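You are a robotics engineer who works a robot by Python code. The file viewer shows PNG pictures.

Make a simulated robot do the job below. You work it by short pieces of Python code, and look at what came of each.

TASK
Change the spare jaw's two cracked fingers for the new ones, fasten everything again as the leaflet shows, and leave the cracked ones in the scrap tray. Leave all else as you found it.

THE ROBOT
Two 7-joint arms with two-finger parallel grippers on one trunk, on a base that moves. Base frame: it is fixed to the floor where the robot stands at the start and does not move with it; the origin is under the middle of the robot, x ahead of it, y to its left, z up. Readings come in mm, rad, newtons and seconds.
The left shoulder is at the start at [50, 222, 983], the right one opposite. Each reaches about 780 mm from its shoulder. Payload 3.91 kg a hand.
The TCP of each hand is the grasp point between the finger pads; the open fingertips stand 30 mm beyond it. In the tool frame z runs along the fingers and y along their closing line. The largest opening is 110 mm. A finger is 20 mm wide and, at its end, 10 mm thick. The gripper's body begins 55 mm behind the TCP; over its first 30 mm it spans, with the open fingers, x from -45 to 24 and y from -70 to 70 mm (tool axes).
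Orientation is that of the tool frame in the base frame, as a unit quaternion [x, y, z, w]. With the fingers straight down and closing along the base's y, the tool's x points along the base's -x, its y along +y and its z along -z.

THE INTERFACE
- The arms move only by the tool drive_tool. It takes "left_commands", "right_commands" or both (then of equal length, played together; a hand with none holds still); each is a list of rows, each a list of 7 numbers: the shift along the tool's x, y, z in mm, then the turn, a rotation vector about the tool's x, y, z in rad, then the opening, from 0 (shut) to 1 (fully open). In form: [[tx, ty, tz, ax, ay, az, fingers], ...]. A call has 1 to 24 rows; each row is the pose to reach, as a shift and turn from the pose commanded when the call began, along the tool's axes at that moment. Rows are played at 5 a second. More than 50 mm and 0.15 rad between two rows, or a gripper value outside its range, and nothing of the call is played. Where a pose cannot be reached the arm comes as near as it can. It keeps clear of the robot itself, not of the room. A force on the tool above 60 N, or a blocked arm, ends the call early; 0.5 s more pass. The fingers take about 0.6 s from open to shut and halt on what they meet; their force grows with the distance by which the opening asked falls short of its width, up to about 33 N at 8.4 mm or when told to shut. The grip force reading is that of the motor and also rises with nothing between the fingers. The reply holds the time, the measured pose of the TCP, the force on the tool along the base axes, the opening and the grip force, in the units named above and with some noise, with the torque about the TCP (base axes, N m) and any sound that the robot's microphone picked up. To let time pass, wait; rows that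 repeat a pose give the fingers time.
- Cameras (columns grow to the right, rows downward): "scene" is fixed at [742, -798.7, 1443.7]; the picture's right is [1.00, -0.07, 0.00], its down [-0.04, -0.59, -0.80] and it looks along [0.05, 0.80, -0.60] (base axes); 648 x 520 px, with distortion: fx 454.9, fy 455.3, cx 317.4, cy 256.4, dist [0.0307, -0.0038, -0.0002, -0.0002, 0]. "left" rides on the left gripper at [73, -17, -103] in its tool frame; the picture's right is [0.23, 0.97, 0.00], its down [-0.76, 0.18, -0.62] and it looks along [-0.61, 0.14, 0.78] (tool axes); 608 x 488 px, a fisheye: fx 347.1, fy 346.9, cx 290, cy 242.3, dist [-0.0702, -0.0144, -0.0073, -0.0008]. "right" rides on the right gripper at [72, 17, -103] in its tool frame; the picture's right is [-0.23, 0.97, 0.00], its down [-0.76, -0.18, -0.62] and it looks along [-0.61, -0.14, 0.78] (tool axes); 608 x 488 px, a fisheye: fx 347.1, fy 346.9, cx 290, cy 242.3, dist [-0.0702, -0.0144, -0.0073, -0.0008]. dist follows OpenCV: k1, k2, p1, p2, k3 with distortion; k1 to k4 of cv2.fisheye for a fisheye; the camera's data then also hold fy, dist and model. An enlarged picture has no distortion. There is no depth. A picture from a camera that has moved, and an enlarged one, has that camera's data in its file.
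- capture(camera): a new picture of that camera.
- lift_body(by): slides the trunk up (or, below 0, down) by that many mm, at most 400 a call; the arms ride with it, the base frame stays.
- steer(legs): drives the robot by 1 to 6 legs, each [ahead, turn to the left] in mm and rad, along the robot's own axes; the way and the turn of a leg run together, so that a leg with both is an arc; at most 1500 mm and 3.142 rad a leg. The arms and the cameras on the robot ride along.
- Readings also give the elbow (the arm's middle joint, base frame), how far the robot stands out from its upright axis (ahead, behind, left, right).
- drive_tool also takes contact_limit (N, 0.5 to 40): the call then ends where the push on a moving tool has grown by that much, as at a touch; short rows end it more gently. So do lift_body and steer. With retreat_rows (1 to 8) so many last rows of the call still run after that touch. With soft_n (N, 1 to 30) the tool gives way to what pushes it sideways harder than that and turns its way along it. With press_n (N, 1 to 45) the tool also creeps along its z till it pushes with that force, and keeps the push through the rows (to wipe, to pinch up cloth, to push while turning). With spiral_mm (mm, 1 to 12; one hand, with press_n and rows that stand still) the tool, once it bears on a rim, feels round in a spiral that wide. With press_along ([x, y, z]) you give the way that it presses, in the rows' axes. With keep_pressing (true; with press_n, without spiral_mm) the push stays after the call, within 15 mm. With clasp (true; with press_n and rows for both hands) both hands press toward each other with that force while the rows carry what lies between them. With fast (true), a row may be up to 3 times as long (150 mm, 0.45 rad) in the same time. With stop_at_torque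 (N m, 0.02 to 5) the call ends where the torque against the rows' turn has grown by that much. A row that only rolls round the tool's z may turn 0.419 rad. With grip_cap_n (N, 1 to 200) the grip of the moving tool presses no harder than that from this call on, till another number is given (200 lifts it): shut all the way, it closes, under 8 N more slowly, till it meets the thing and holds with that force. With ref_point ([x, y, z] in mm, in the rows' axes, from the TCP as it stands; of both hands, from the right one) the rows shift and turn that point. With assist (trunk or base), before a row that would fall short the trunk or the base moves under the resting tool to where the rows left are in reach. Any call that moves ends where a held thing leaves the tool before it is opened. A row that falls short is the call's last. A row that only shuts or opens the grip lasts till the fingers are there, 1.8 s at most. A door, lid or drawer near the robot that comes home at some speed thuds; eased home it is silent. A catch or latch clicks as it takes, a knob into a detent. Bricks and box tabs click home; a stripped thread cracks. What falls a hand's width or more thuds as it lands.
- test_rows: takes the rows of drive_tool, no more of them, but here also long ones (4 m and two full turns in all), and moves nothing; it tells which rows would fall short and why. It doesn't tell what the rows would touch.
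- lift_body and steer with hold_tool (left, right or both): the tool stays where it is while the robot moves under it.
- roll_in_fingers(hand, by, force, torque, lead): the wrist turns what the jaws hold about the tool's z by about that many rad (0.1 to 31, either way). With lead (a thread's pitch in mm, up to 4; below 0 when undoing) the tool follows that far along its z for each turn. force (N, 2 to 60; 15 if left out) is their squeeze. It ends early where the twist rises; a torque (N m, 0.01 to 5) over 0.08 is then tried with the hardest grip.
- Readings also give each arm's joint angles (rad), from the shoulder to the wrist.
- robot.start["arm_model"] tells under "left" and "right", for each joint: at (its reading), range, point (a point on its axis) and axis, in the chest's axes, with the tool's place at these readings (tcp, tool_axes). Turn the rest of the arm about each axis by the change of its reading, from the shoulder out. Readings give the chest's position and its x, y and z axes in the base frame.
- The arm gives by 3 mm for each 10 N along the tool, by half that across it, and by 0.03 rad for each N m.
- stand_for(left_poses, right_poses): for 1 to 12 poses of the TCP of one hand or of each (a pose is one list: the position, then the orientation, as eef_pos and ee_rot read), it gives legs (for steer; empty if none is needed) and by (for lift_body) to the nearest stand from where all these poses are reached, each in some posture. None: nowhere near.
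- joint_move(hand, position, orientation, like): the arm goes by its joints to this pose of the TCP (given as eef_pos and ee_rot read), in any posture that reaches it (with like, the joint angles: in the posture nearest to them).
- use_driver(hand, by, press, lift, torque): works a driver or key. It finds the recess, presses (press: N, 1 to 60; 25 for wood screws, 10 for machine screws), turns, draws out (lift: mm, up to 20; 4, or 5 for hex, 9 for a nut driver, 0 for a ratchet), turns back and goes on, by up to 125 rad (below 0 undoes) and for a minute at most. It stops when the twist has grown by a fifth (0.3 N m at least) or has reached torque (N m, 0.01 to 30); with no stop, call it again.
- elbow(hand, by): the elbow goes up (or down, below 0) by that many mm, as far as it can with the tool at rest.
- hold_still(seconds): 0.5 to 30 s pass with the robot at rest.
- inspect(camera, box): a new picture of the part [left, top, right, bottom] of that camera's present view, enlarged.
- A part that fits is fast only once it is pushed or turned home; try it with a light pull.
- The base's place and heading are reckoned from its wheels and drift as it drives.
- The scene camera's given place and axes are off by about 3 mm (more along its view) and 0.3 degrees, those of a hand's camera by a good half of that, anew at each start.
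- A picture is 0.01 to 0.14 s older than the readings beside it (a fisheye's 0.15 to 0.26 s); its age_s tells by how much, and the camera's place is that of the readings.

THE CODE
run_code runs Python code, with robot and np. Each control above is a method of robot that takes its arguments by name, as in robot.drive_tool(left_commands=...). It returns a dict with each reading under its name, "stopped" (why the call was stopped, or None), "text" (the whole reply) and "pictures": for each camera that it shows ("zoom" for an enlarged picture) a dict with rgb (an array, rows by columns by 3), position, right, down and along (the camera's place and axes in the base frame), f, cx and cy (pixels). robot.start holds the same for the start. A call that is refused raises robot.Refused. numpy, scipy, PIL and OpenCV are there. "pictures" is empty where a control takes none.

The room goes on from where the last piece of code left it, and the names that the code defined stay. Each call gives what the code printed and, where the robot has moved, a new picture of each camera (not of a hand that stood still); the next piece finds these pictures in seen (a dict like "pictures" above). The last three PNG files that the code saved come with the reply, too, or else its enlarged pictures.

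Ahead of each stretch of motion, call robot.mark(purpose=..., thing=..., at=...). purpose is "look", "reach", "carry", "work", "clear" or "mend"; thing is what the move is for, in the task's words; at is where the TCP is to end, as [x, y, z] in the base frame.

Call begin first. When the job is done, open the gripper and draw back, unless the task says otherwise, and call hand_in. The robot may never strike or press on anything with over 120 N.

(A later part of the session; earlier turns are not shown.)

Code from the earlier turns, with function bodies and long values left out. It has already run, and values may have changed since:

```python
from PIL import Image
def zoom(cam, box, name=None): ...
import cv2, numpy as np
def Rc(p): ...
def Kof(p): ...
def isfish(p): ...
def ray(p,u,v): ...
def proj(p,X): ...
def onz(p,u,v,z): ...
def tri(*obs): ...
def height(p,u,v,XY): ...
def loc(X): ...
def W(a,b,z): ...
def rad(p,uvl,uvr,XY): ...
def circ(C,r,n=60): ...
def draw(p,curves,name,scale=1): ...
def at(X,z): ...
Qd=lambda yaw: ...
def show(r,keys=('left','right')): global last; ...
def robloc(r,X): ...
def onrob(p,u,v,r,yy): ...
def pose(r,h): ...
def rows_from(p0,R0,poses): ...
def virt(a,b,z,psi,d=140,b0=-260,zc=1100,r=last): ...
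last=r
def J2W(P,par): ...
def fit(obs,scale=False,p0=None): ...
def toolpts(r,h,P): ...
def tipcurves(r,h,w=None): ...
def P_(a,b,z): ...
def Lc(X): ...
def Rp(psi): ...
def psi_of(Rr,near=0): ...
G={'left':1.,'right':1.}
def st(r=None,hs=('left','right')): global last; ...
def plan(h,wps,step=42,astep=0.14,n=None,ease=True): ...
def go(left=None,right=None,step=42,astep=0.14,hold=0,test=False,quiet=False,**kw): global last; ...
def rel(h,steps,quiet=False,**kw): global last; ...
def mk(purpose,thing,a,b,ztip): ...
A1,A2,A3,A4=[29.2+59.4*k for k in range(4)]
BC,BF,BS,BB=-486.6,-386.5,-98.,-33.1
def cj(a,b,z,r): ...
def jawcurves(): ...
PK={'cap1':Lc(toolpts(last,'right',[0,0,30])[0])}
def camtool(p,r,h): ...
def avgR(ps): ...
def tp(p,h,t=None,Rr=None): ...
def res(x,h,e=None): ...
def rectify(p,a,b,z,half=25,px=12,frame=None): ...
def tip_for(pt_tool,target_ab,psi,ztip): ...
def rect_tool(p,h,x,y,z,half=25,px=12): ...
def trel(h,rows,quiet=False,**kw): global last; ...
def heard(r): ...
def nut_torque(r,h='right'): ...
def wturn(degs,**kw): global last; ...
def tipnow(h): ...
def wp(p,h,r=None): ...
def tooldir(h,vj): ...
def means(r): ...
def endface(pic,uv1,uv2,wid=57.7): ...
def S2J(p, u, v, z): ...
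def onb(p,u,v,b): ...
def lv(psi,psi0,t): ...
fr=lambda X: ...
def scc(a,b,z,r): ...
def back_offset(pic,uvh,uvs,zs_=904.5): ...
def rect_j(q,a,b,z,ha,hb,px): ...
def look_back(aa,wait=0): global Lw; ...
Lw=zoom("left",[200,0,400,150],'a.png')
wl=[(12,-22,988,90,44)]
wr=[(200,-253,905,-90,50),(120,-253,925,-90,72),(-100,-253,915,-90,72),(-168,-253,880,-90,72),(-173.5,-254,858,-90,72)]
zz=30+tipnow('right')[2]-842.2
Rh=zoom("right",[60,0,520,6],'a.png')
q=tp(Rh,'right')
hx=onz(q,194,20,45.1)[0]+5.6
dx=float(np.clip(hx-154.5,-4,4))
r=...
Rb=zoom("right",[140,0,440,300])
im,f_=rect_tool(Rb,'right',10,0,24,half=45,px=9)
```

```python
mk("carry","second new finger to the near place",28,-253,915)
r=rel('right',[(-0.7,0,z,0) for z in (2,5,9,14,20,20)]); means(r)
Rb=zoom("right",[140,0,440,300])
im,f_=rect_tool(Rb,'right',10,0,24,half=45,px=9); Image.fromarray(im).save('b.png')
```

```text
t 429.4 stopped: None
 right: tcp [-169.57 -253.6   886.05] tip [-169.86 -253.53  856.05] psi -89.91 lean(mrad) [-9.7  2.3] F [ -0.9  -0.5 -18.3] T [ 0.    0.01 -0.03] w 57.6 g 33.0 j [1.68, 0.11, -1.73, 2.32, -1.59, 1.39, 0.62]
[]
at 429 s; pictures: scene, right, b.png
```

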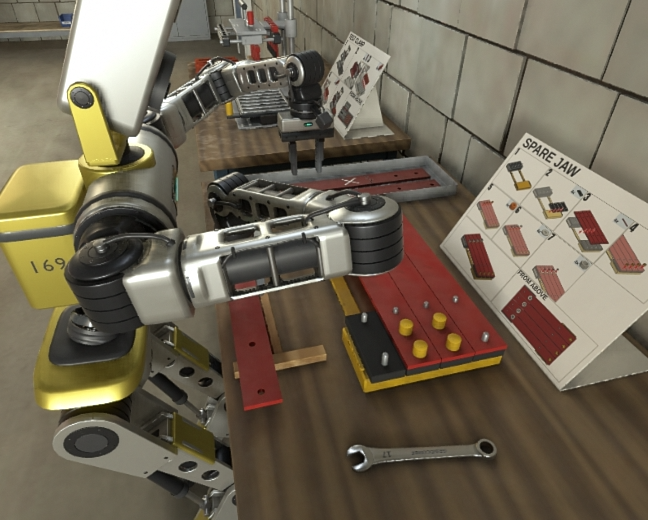

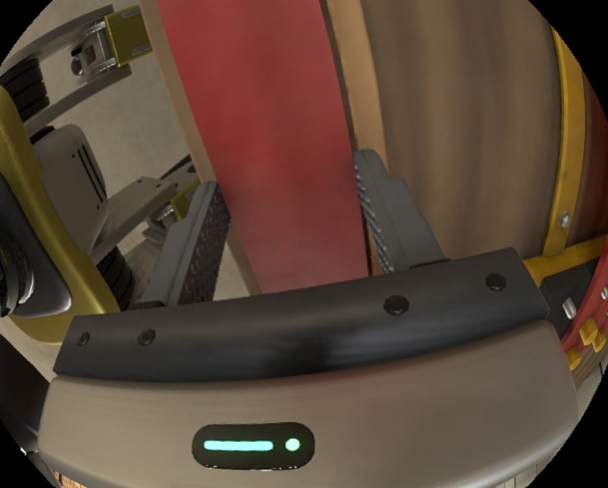

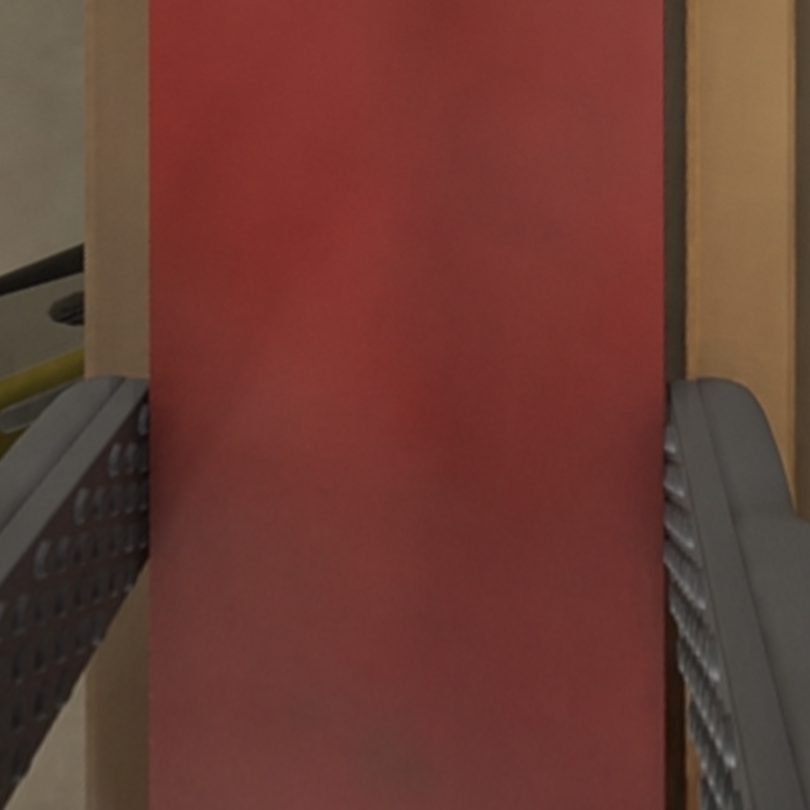

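```python
G['right']=0
w=[(-150,-253.5,900,-90,0),(-80,-253.5,928,-90,0),(10,-253.5,928,-90,0),(28.5,-253.5,920,-90,0),(28.7,-253.5,914,-90,0)]
r=go(right=w,step=28,hold=5)
def look_back(aa,dz=4.5):
    global Lw
    Lw=zoom("left",[200,0,400,130]); q=wp(Lw,'left')
    Image.fromarray(rect_j(q,aa,-90,tipnow('right')[2]+dz,20,25,20)).save('a.png')
look_back(29)
Rb=zoom("right",[70,0,510,60]); q=wp(Rb,'right'); Image.fromarray(rect_j(q,70,-220,876,90,110,5)).save('b.png')
sc=zoom("scene",[335,275,435,385],'c.png')
```

```text
t 433.0 stopped: None
 right: tcp [  27.9  -252.63  947.35] tip [  27.92 -252.85  917.35] psi -90.16 lean(mrad) [ 0.7 -7.2] F [ -0.3   0.8 -18.6] T [ 0.02  0.02 -0.01] w 57.6 g 33.3 j [1.72, 0.25, -1.62, 1.72, -1.44, 1.54, -0.11]
at 433 s; pictures: scene, right, a.png, b.png, c.png
```

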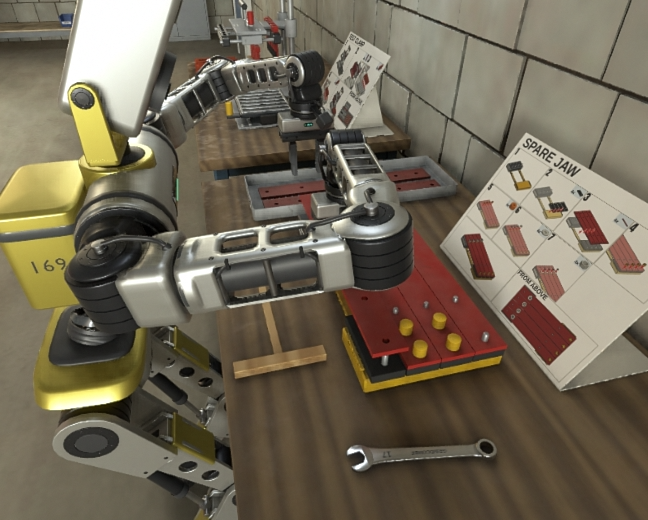

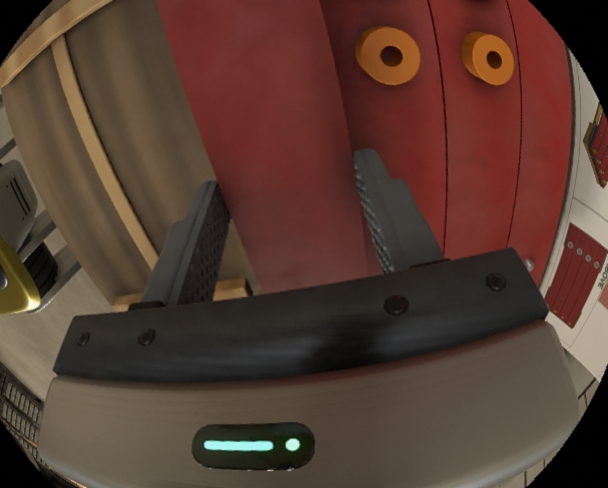

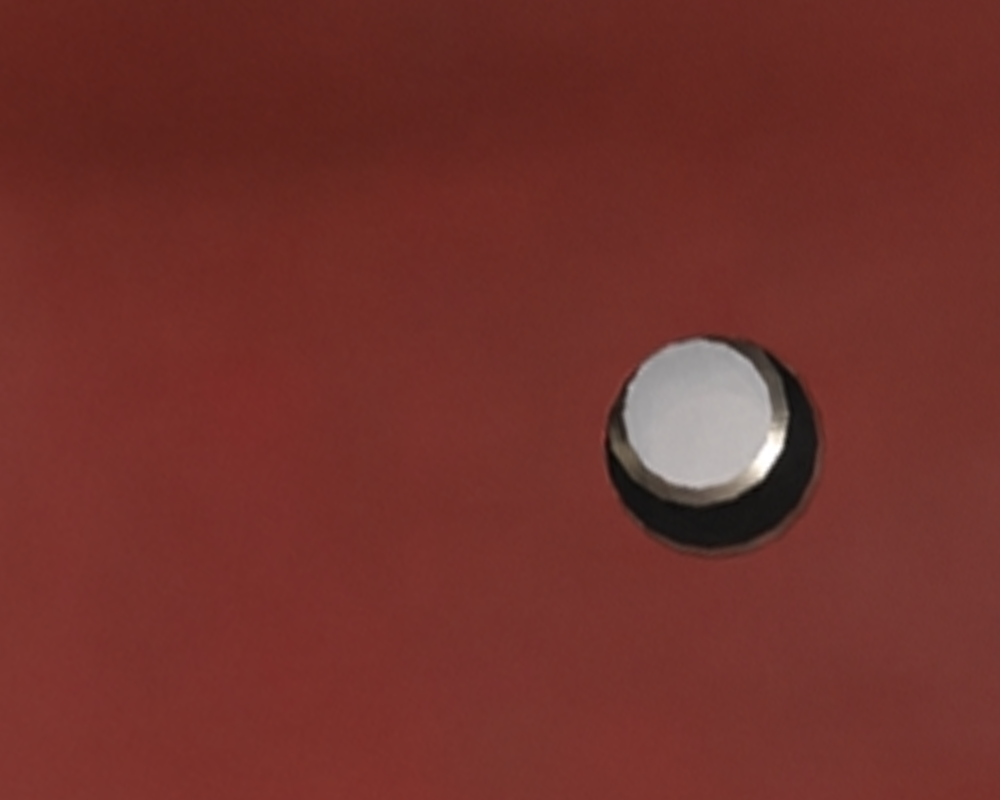

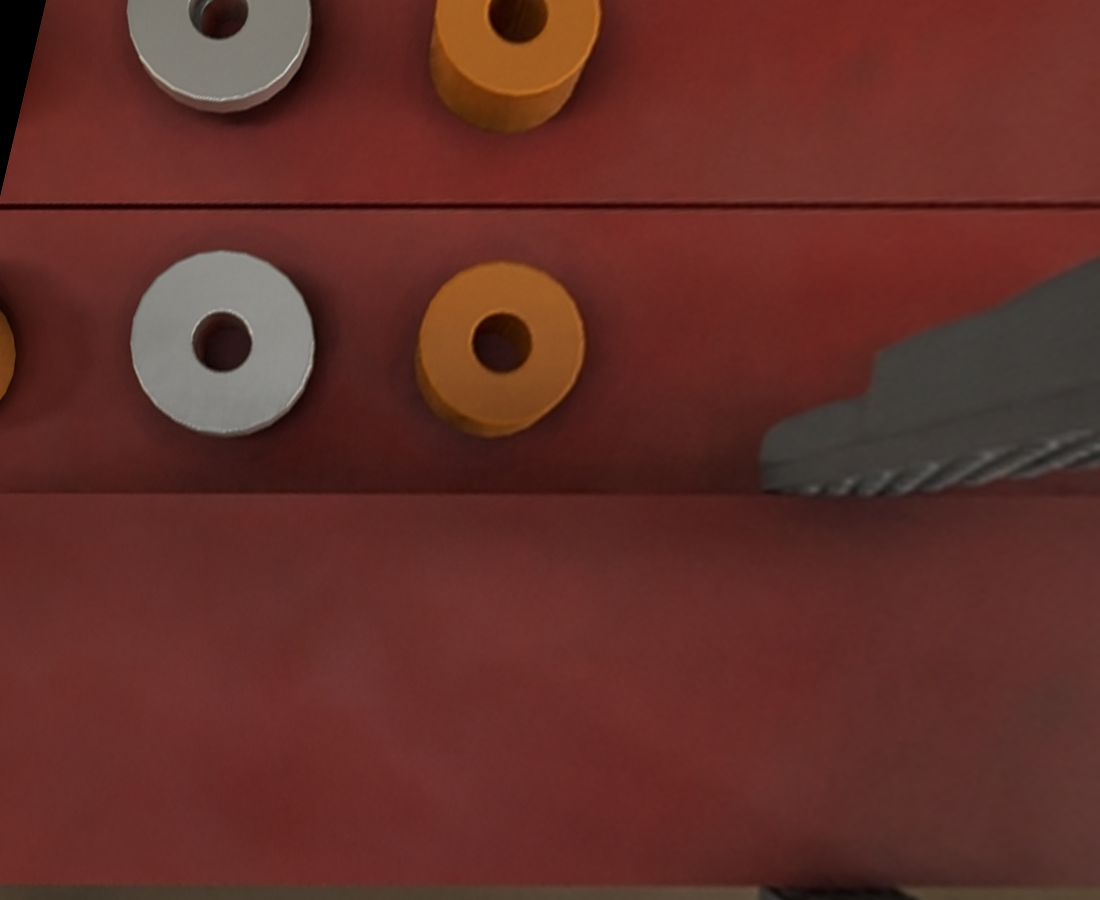

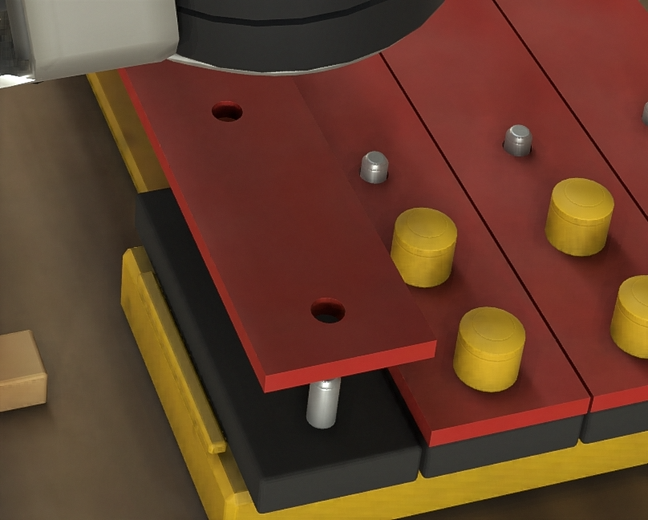

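```python
hf=np.array([onb(sc,*uv,b-0.85) for uv,b in (((227,111),-386.4),((328,310),-486.6))]); print(hf.round(2), 'pin',loc(onz(sc,321.5,417,865.3)))
mk("carry","second new finger onto the near stud",30,-252,903)
rv=(0.003,0,0.003)
r=rel('right',[(2.1,0.85,-z,0,rv) for z in (2,4,6,7,7,7,7)])
look_back(29)
```

```text
[[  26.28 -387.25  919.92]
 [  26.21 -487.45  919.93]] pin [  29.41  -486.509  865.3  ]
t 434.5 stopped: None
 right: tcp [  28.12 -250.94  939.85] tip [  28.14 -251.16  909.85] psi -90.16 lean(mrad) [ 0.7 -7.2] F [ -0.4   0.3 -17.8] T [0.04 0.02 0.  ] w 57.6 g 32.9 j [1.71, 0.24, -1.63, 1.71, -1.45, 1.53, -0.11]
at 435 s; pictures: scene, right, a.png
```

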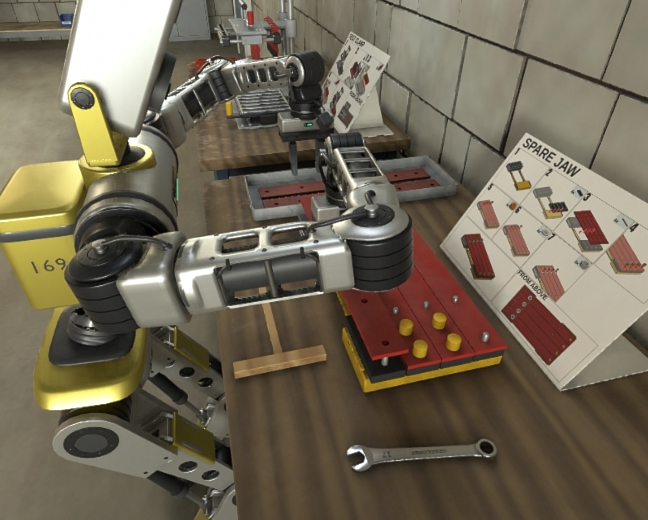

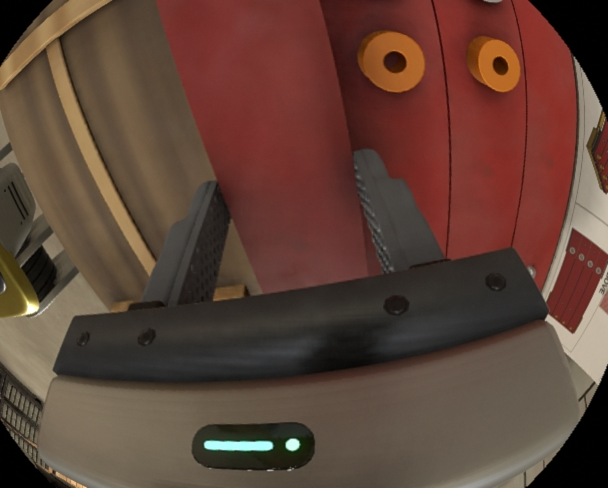

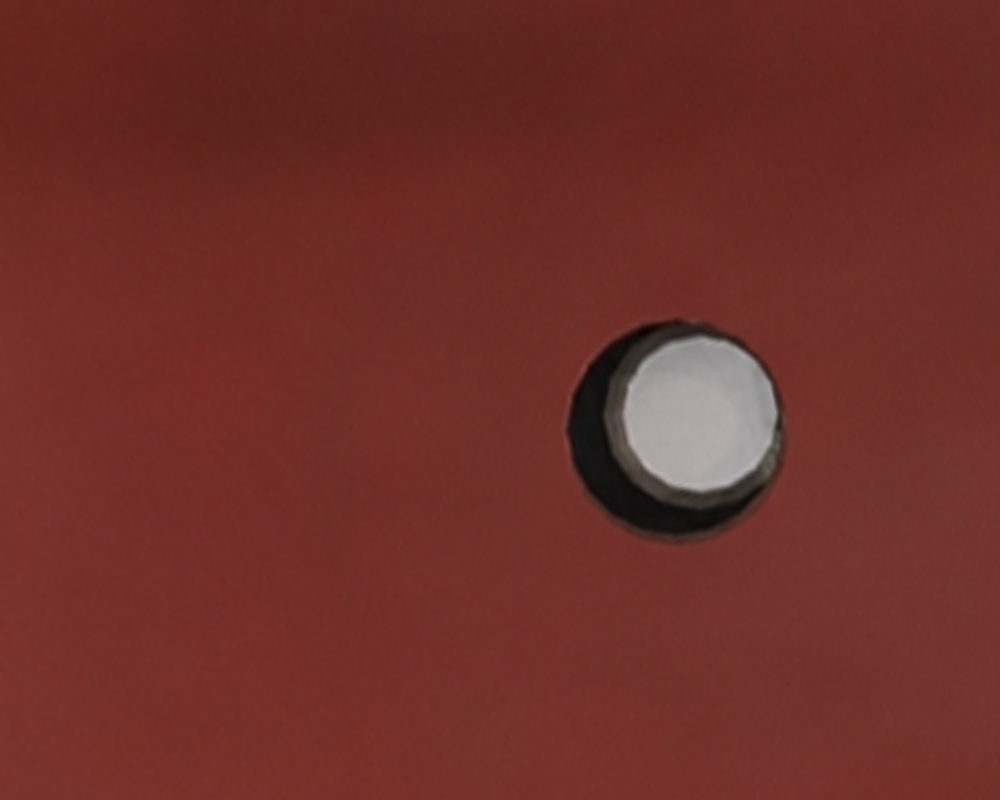

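```python
rv=(0,0,0.002)
r=rel('right',[(1.3,-1.0,-z,0,rv) for z in (0,0.5,2,4,6,8,10,10,10)],contact_limit=4); means(r)
look_back(29)
sc=zoom("scene",[345,295,425,375],'c.png')
```

```text
t 436.5 stopped: None
 right: tcp [  30.69 -251.33  929.25] tip [  30.73 -251.38  899.25] psi -89.91 lean(mrad) [ 1.3 -1.5] F [ -0.6  -0.3 -18.2] T [0.03 0.   0.  ] w 57.6 g 33.0 j [1.69, 0.24, -1.64, 1.71, -1.47, 1.52, -0.12]
['left_mean force: [0.24, 0.16, 0.34]', 'right_mean force: [-0.33, 0.16, -18.35]']
at 437 s; pictures: scene, right, a.png, c.png
```

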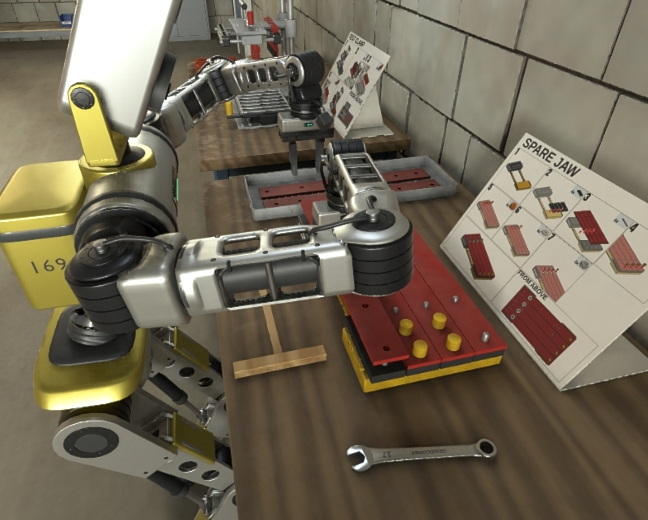

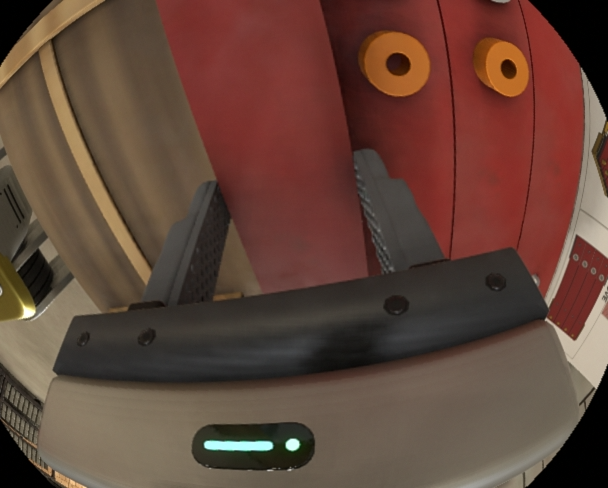

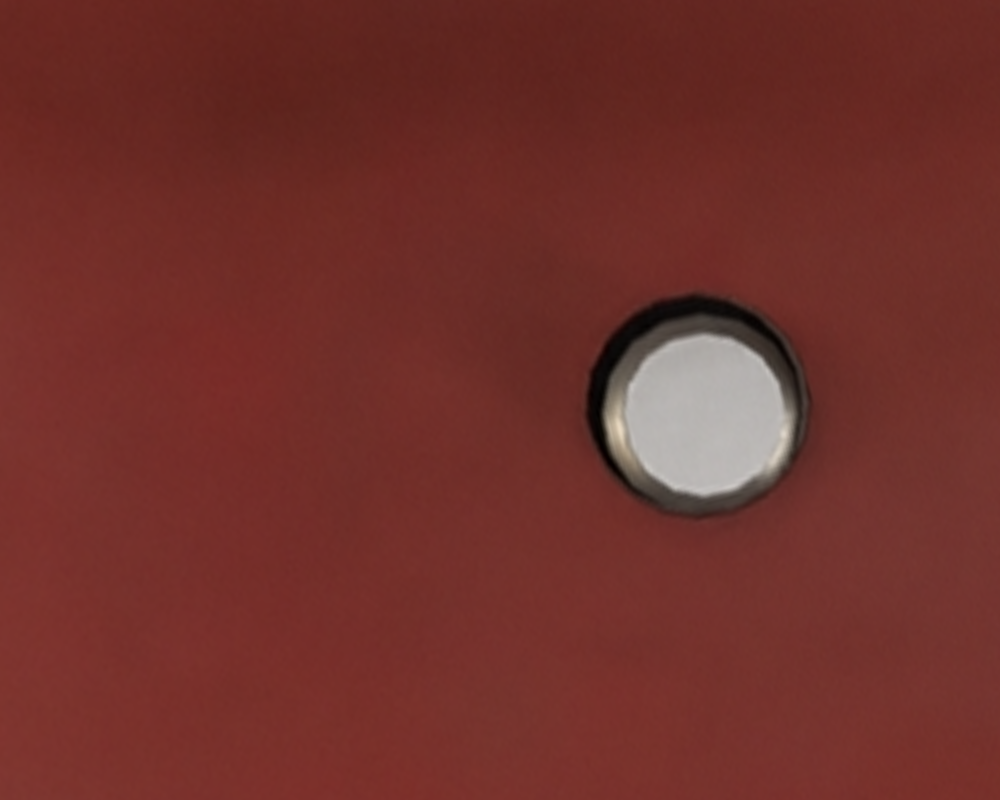

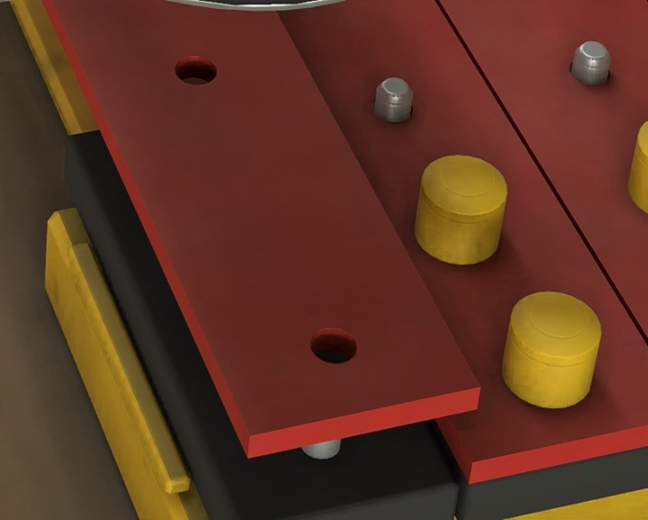

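```python
hf=np.array([onb(sc,*uv,b+0.3) for uv,b in (((196,70),-386.4),((333.5,345),-486.6))]); print(hf.round(2))
e=29.5-hf[1,0]; print('front error',e)
e=float(np.clip(e,-2,2)); yw=e/388; da=yw*154.5
r=rel('right',[(da-0.2,-0.2,-z,0,(0,0,yw)) for z in (1,3,5,7,9,11,12,12,12)],contact_limit=4); means(r)
sc=zoom("scene",[345,295,425,375],'c.png')
```

```text
[[  29.38 -386.1   901.25]
 [  29.49 -486.3   900.79]]
front error 0.007164578618841233
t 438.5 stopped: None
 right: tcp [  30.71 -252.86  917.55] tip [  30.66 -252.9   887.55] psi -89.91 lean(mrad) [-1.5 -1.3] F [ -1.6   0.4 -17.9] T [-0.03  0.01  0.01] w 57.6 g 32.9 j [1.66, 0.25, -1.66, 1.71, -1.49, 1.5, -0.12]
['left_mean force: [-0.23, -0.36, -0.12]', 'right_mean force: [-1.6, 0.19, -17.08]']
at 439 s; pictures: scene, right, c.png
```

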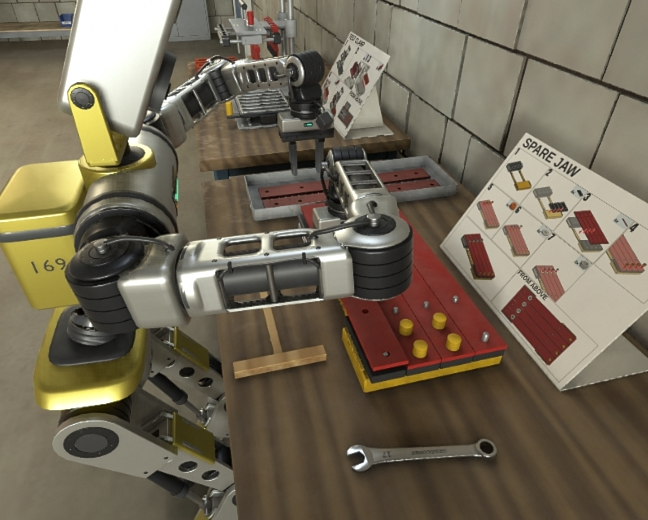

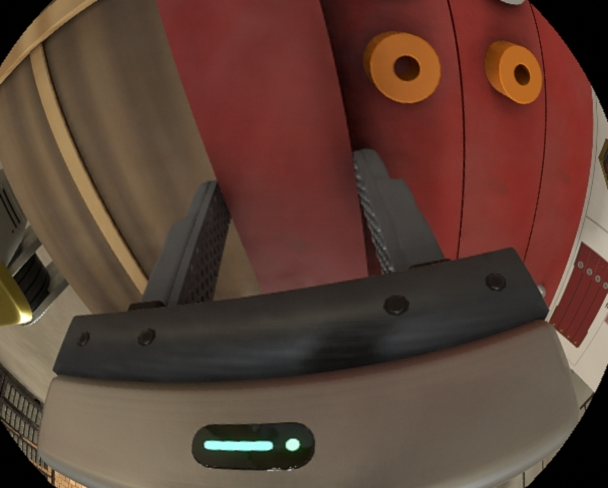

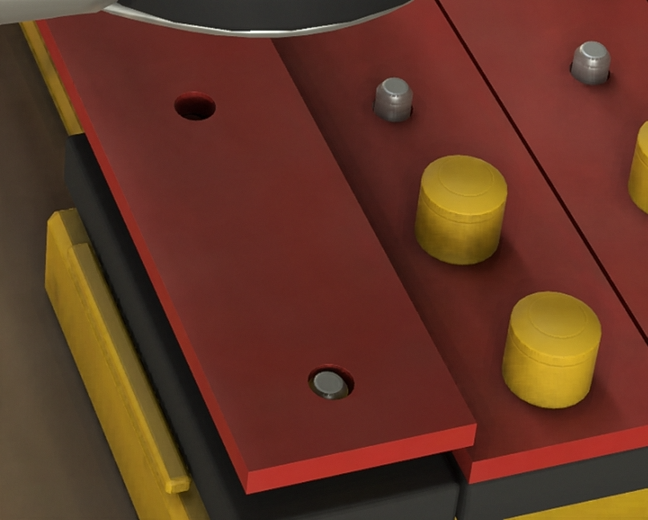

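```python
mk("carry","second new finger onto its seat",29.5,-253,876)
r=rel('right',[(-0.9,0,-z,0) for z in (1,3,5,7,9,11,12.5,14,15)],contact_limit=5); means(r)
sc=zoom("scene",[345,295,425,375],'c.png')
Lw=zoom("left",[200,0,400,150],'a.png')
```

```text
t 440.7 stopped: stopped in row 9 (right hand): the force on the tool changed by as much as was asked; the commanded pose now lies on the row's line, as far along as the tool got
 right: tcp [  29.1  -252.76  907.05] tip [  29.27 -252.77  877.05] psi -89.91 lean(mrad) [ 5.6 -0.5] F [ -0.2  -0.4 -16.5] T [ 0.06 -0.   -0.02] w 57.6 g 32.5 j [1.65, 0.25, -1.67, 1.72, -1.51, 1.48, -0.11]
[]
at 441 s; pictures: scene, right, c.png, a.png
```

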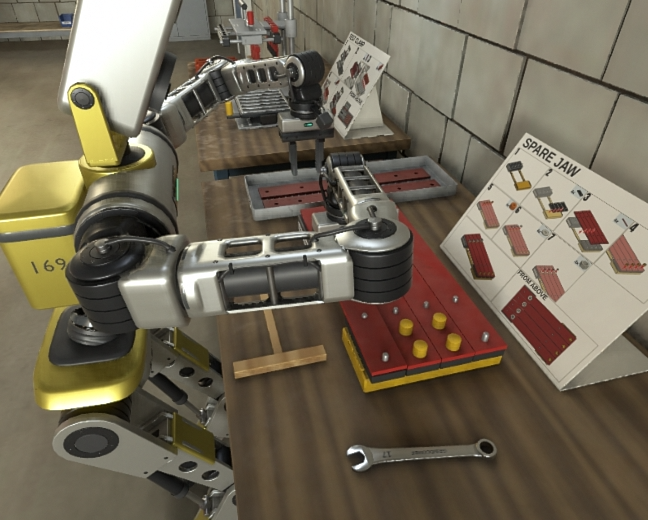

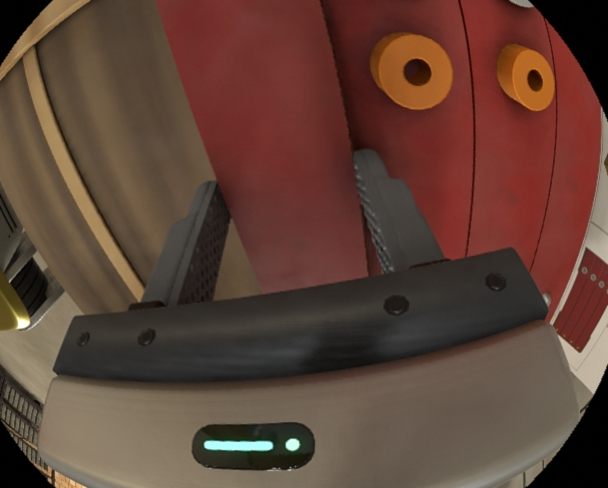

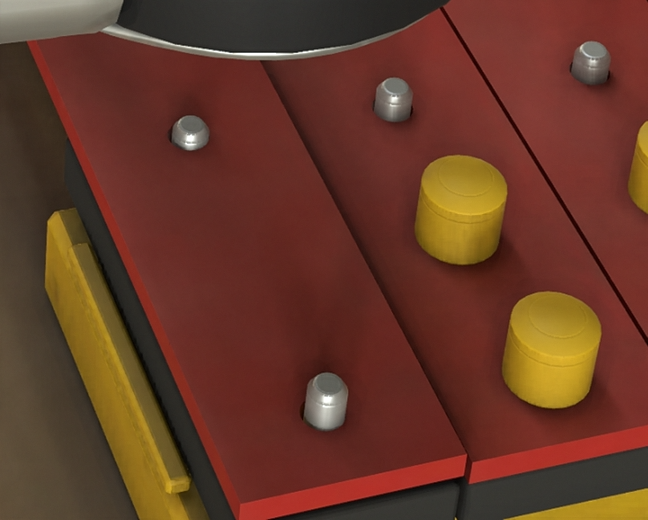

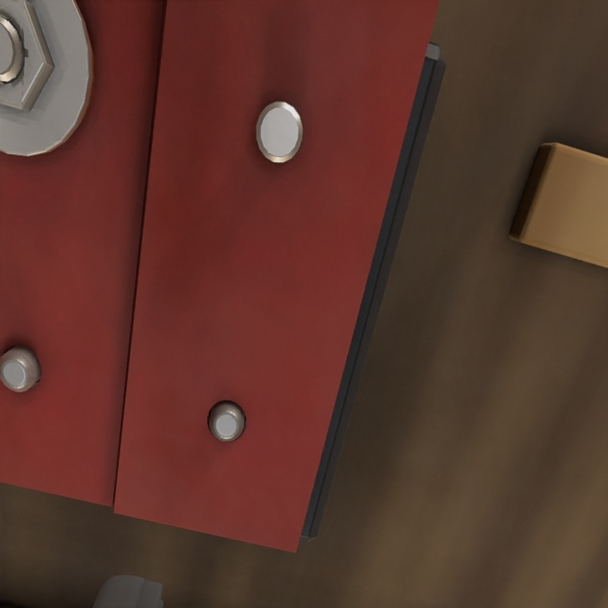

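```python
mk("clear","second new finger",29.5,-253,900)
r=rel('right',[(0,0,-1,64),(0,0,-1,66)]); heard(r)
n_=PK['cap1']
mk("reach","yellow cap",n_[0],n_[1],879)
r=go(right=[(31,-262,900,-90,60),(70,-390,915,-90,40),(n_[0],n_[1],903,-90,38),(n_[0],n_[1],879,-90,35)],step=35,hold=3)
Rb=zoom("right",[225,120,365,260]); zz=30+tipnow('right')[2]-891
im,f_=rect_tool(Rb,'right',0,0,zz,half=25,px=10); Image.fromarray(im).save('a.png'); print(zz)
sc=zoom("scene",[335,290,515,400],'c.png')
```

```text
t 442.5 stopped: None
 right: tcp [  29.43 -252.62  906.85] tip [  29.69 -252.56  876.85] psi -89.91 lean(mrad) [8.7 2. ] F [-0.3 -1.2  2.8] T [-0.04 -0.07 -0.05] w 65.9 g 0.0 j [1.65, 0.25, -1.67, 1.72, -1.52, 1.48, -0.11]
t 444.8 stopped: None
 right: tcp [  88.37 -434.87  907.05] tip [  88.32 -434.99  877.05] psi -89.82 lean(mrad) [-1.8 -4.1] F [-0.4 -0.1  0.1] T [-0.   -0.02  0.02] w 35.5 g 0.0 j [1.62, 0.73, -1.66, 1.74, -1.54, 1.52, -0.57]
16.051150475641407
at 445 s; pictures: scene, right, a.png, c.png
```

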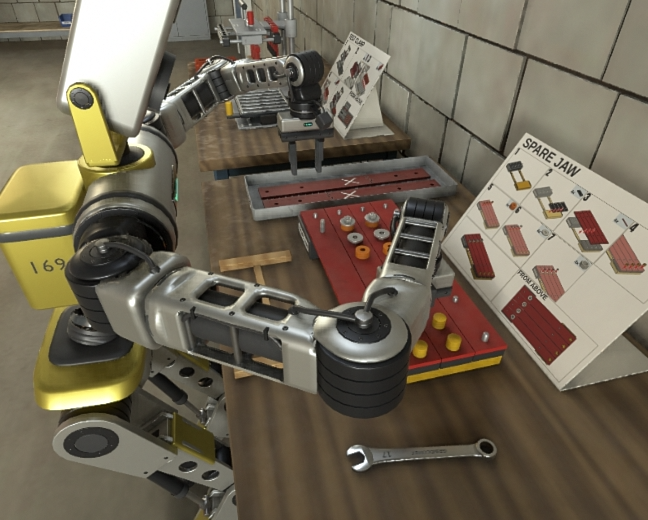

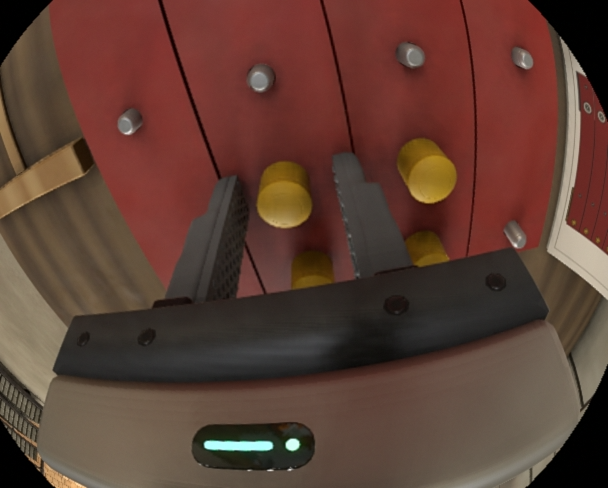

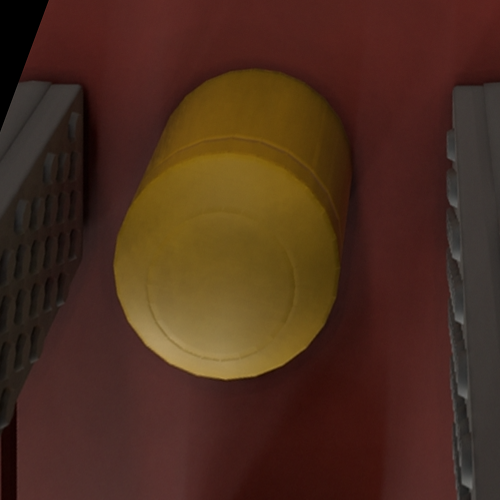

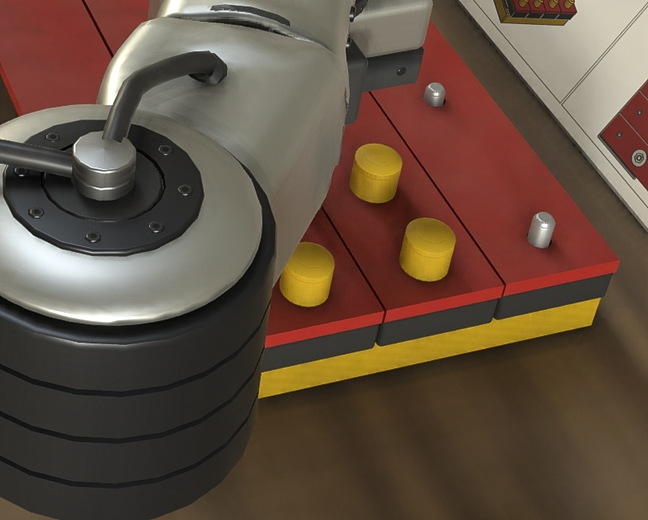

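```python
r=trel('right',[(0.1,-1.7,-2,0,30),(0.1,-1.7,-2,0,0)])
mk("carry","yellow cap onto the near pin",A1+0.8,BC,902)
r=go(right=[(86,-436,895,-90,0),(50,-448,906,-90,0),(A1+1,-486,906,-90,0),(A1+1,-486,903,-90,0)],step=22,hold=3)
Rb=zoom("right",[225,100,365,240]); zz=30+tipnow('right')[2]-875.3
im,f_=rect_tool(Rb,'right',0,0,zz,half=35,px=10); Image.fromarray(im).save('a.png'); print(zz)
```

```text
t 445.5 stopped: None
 right: tcp [  86.28 -435.18  909.65] tip [  86.19 -435.26  879.65] psi -89.82 lean(mrad) [-3.1 -2.6] F [-0.6  0.1 -0.5] T [ 0.    0.01 -0.01] w 21.2 g 33.0 j [1.63, 0.74, -1.65, 1.75, -1.53, 1.52, -0.57]
t 447.4 stopped: None
 right: tcp [  31.05 -486.76  932.85] tip [  30.96 -486.83  902.85] psi -89.82 lean(mrad) [-3.1 -2.6] F [-0.1  0.1  0.8] T [-0.03 -0.04  0.02] w 21.2 g 33.2 j [1.7, 0.99, -1.65, 2.01, -1.49, 1.57, -0.56]
57.5510904123347
at 447 s; pictures: scene, right, a.png
```

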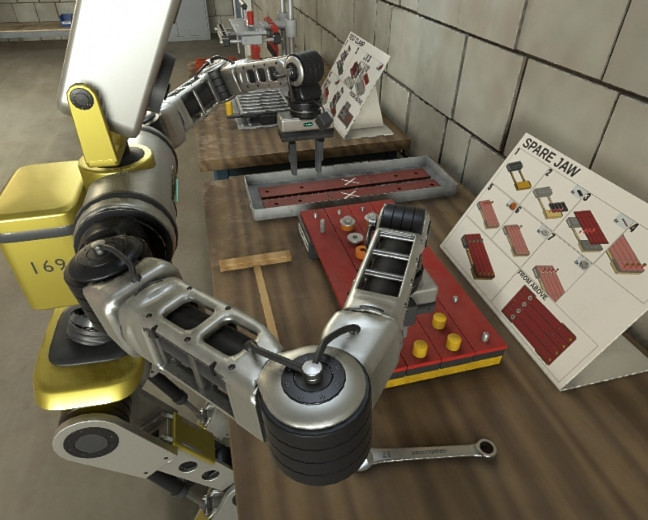

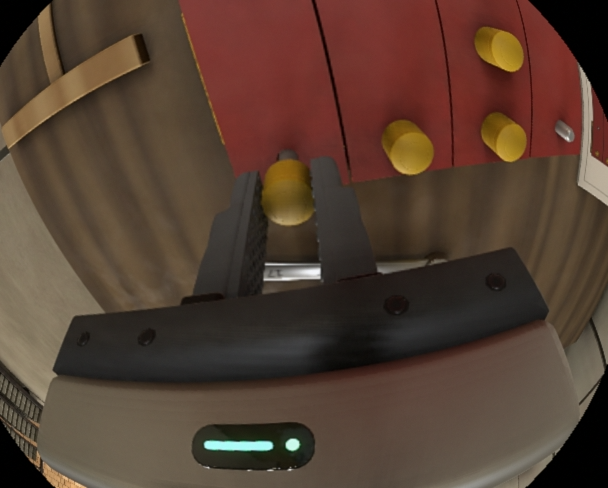

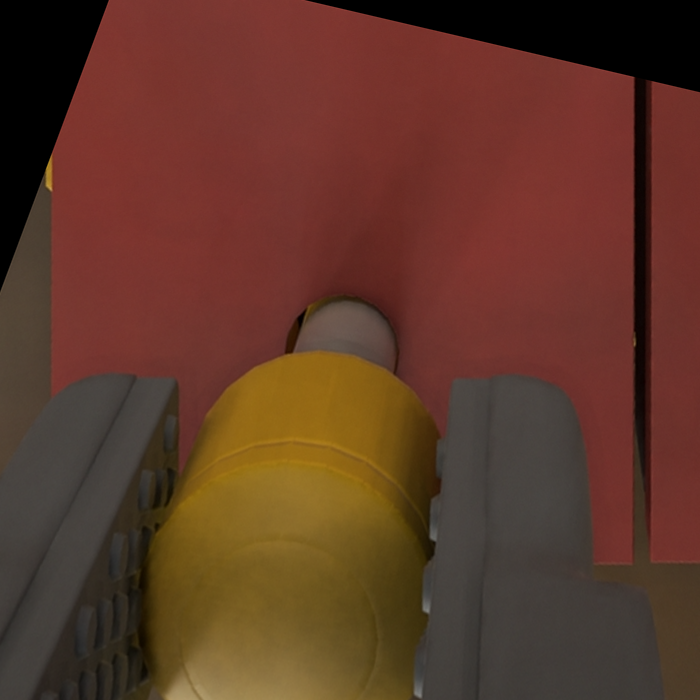

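```python
mk("work","yellow cap, pressing home",A1+1,BC,880)
r=trel('right',[(0,-0.2,z,0,0) for z in (4,7,9,11,13,15)],contact_limit=4)
r=trel('right',[(0,0,0,0,0)]*12,press_n=30); means(r); print(r['text'].split('chest axes')[1])
Rb=zoom("right",[205,110,465,260],'a.png')
```

```text
t 449.0 stopped: None
 right: tcp [  30.64 -486.78  918.25] tip [  30.55 -486.86  888.25] psi -89.82 lean(mrad) [-3.1 -2.6] F [ 1.1 -0.9  0.3] T [ 0.01  0.01 -0.03] w 21.2 g 33.2 j [1.67, 0.99, -1.67, 2.01, -1.52, 1.54, -0.56]
t 451.7 stopped: None
 right: tcp [  30.61 -485.86  907.55] tip [  30.74 -485.91  877.55] psi -89.75 lean(mrad) [ 4.1 -1.8] F [-1.8 -4.3 29.3] T [-0.04  0.2   0.08] w 21.2 g 32.8 j [1.64, 0.99, -1.67, 2.01, -1.56, 1.52, -0.56]
heard: snap
['left_mean force: [-0.02, -0.05, -0.07]', 'right_mean force: [-1.01, -3.31, 22.23]', 'heard: snap']
: [[0.9835, 0.181, 0.0021], [-0.181, 0.9835, -0.0007], [-0.0022, 0.0003, 1.0]]
heard: snap
at 452 s; pictures: scene, right, a.png
```

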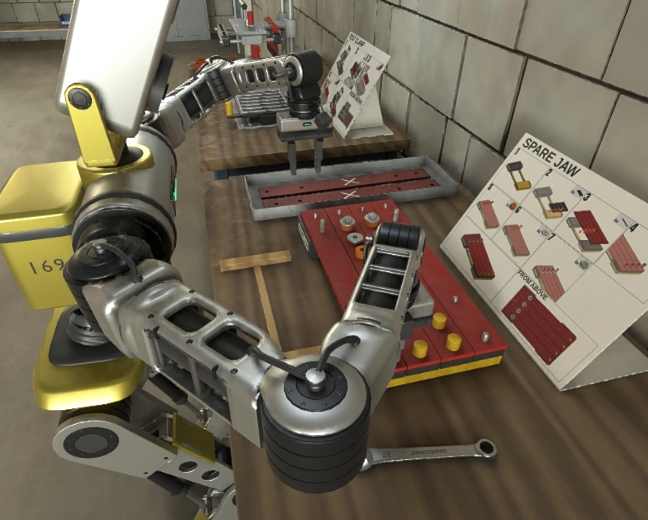

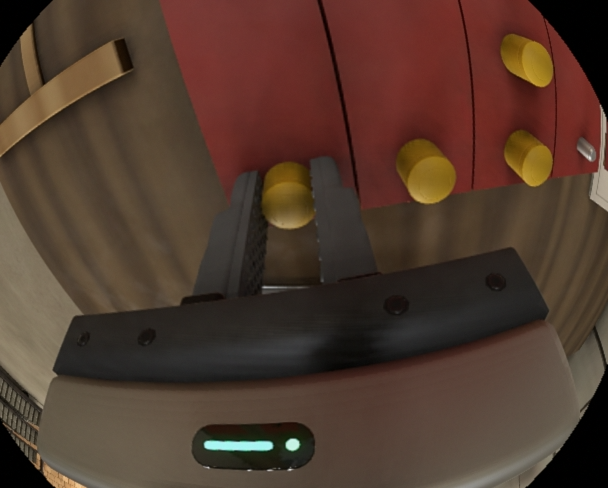

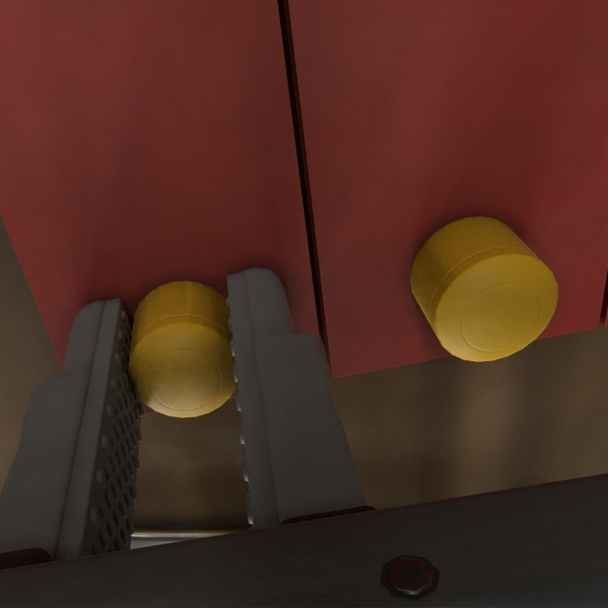

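```python
mk("work","yellow cap, light pull",A1+1,BC,880)
r=trel('right',[(0,0,0,0,0)]*9,press_n=4,press_along=[0,0,-1]); means(r)
```

```text
t 453.7 stopped: None
 right: tcp [  30.28 -486.    907.65] tip [  30.23 -486.04  877.65] psi -90.07 lean(mrad) [-1.5 -1.3] F [-0.8  0.1 -2.2] T [-0.04 -0.01 -0.01] w 21.2 g 33.2 j [1.64, 0.99, -1.67, 2.02, -1.55, 1.52, -0.56]
['left_mean force: [0.03, 0.17, 0.04]', 'right_mean force: [-0.2, 0.12, -0.9]']
at 454 s; pictures: scene
```

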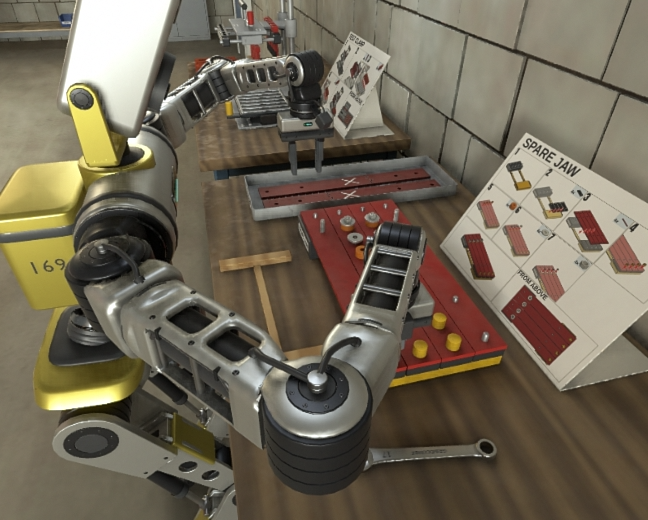

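```python
mk("clear","yellow cap",A1+1,BC,903)
r=rel('right',[(0,0,0,36)],quiet=True)
n_=PK['cap4']
mk("reach","second yellow cap",n_[0],n_[1],879)
r=go(right=[(30.5,-486,901,-90,38),(88,-455,913,-90,38),(n_[0]-0.5,n_[1]-0.3,903,-90,38),(n_[0]-0.5,n_[1]-0.3,879.5,-90,35)],step=30,hold=3)
Rb=zoom("right",[225,120,365,260]); zz=30+tipnow('right')[2]-894
im,f_=rect_tool(Rb,'right',0,0,zz,half=25,px=10); Image.fromarray(im).save('a.png'); print(zz)
sc=zoom("scene",[350,320,440,395],'c.png')
```

```text
t 456.6 stopped: None
 right: tcp [ 145.22 -435.72  908.45] tip [ 145.27 -435.59  878.45] psi -90.07 lean(mrad) [1.8 4.1] F [-0.3 -0.4  0. ] T [-0.01  0.01  0.02] w 35.1 g 0.0 j [1.61, 0.61, -1.64, 1.45, -1.53, 1.52, -0.74]
14.451150173206088
at 457 s; pictures: scene, right, a.png, c.png
```

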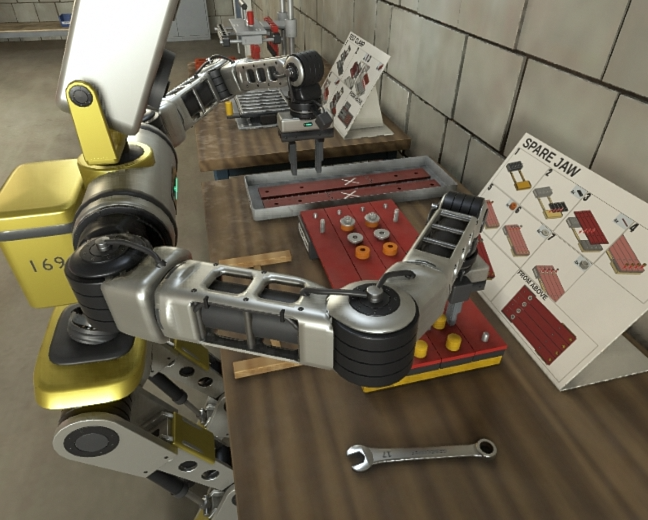

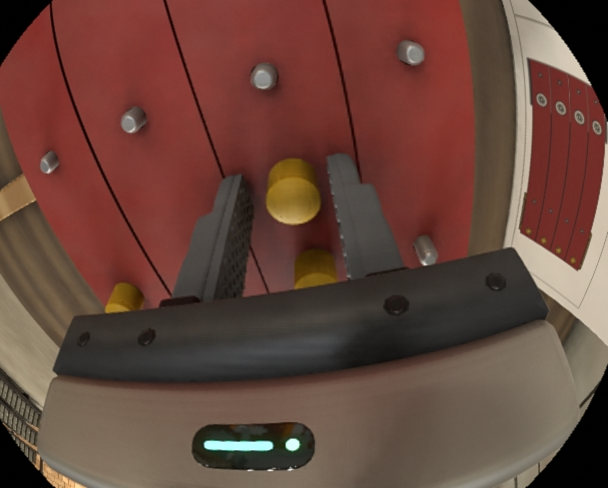

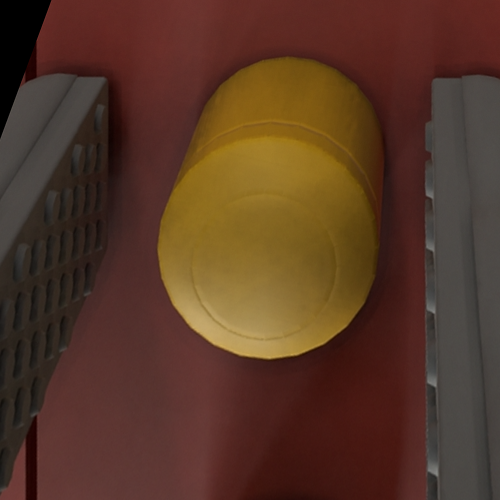

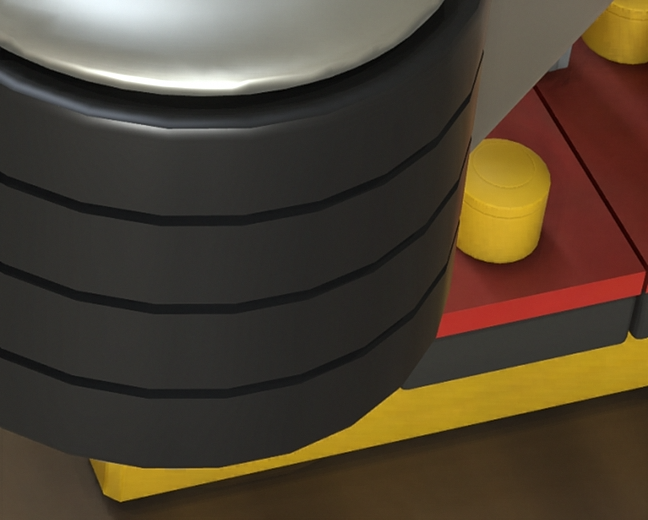

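```python
r=trel('right',[(0.15,1.9,-1.5,0,30),(0.15,1.9,-1.5,0,0)])
mk("carry","second yellow cap onto the far pin",A4,BC,902)
r=go(right=[(148,-436,896,-90,0),(186,-448,906,-90,0),(A4,-485.5,906,-90,0),(A4,-485.5,903,-90,0)],step=22,hold=3)
Rb=zoom("right",[225,100,365,240]); zz=30+tipnow('right')[2]-875.7
im,f_=rect_tool(Rb,'right',0,0,zz,half=35,px=10); Image.fromarray(im).save('a.png'); print(zz)
sc=zoom("scene",[455,305,515,365],'c.png')
```

```text
t 457.3 stopped: None
 right: tcp [ 148.07 -434.12  910.15] tip [ 148.05 -433.91  880.15] psi -90.07 lean(mrad) [-0.7  7.2] F [-0.6 -0.1  0. ] T [ 0.02 -0.04  0.02] w 21.2 g 32.7 j [1.61, 0.61, -1.64, 1.44, -1.53, 1.52, -0.74]
t 459.2 stopped: None
 right: tcp [ 207.92 -486.54  932.45] tip [ 207.91 -486.63  902.45] psi -90.07 lean(mrad) [-0.3 -2.8] F [0.4 0.8 0.3] T [0.   0.01 0.02] w 21.2 g 32.7 j [1.63, 0.53, -1.62, 1.07, -1.52, 1.58, -1.04]
56.750970164385535
at 459 s; pictures: scene, right, a.png, c.png
```

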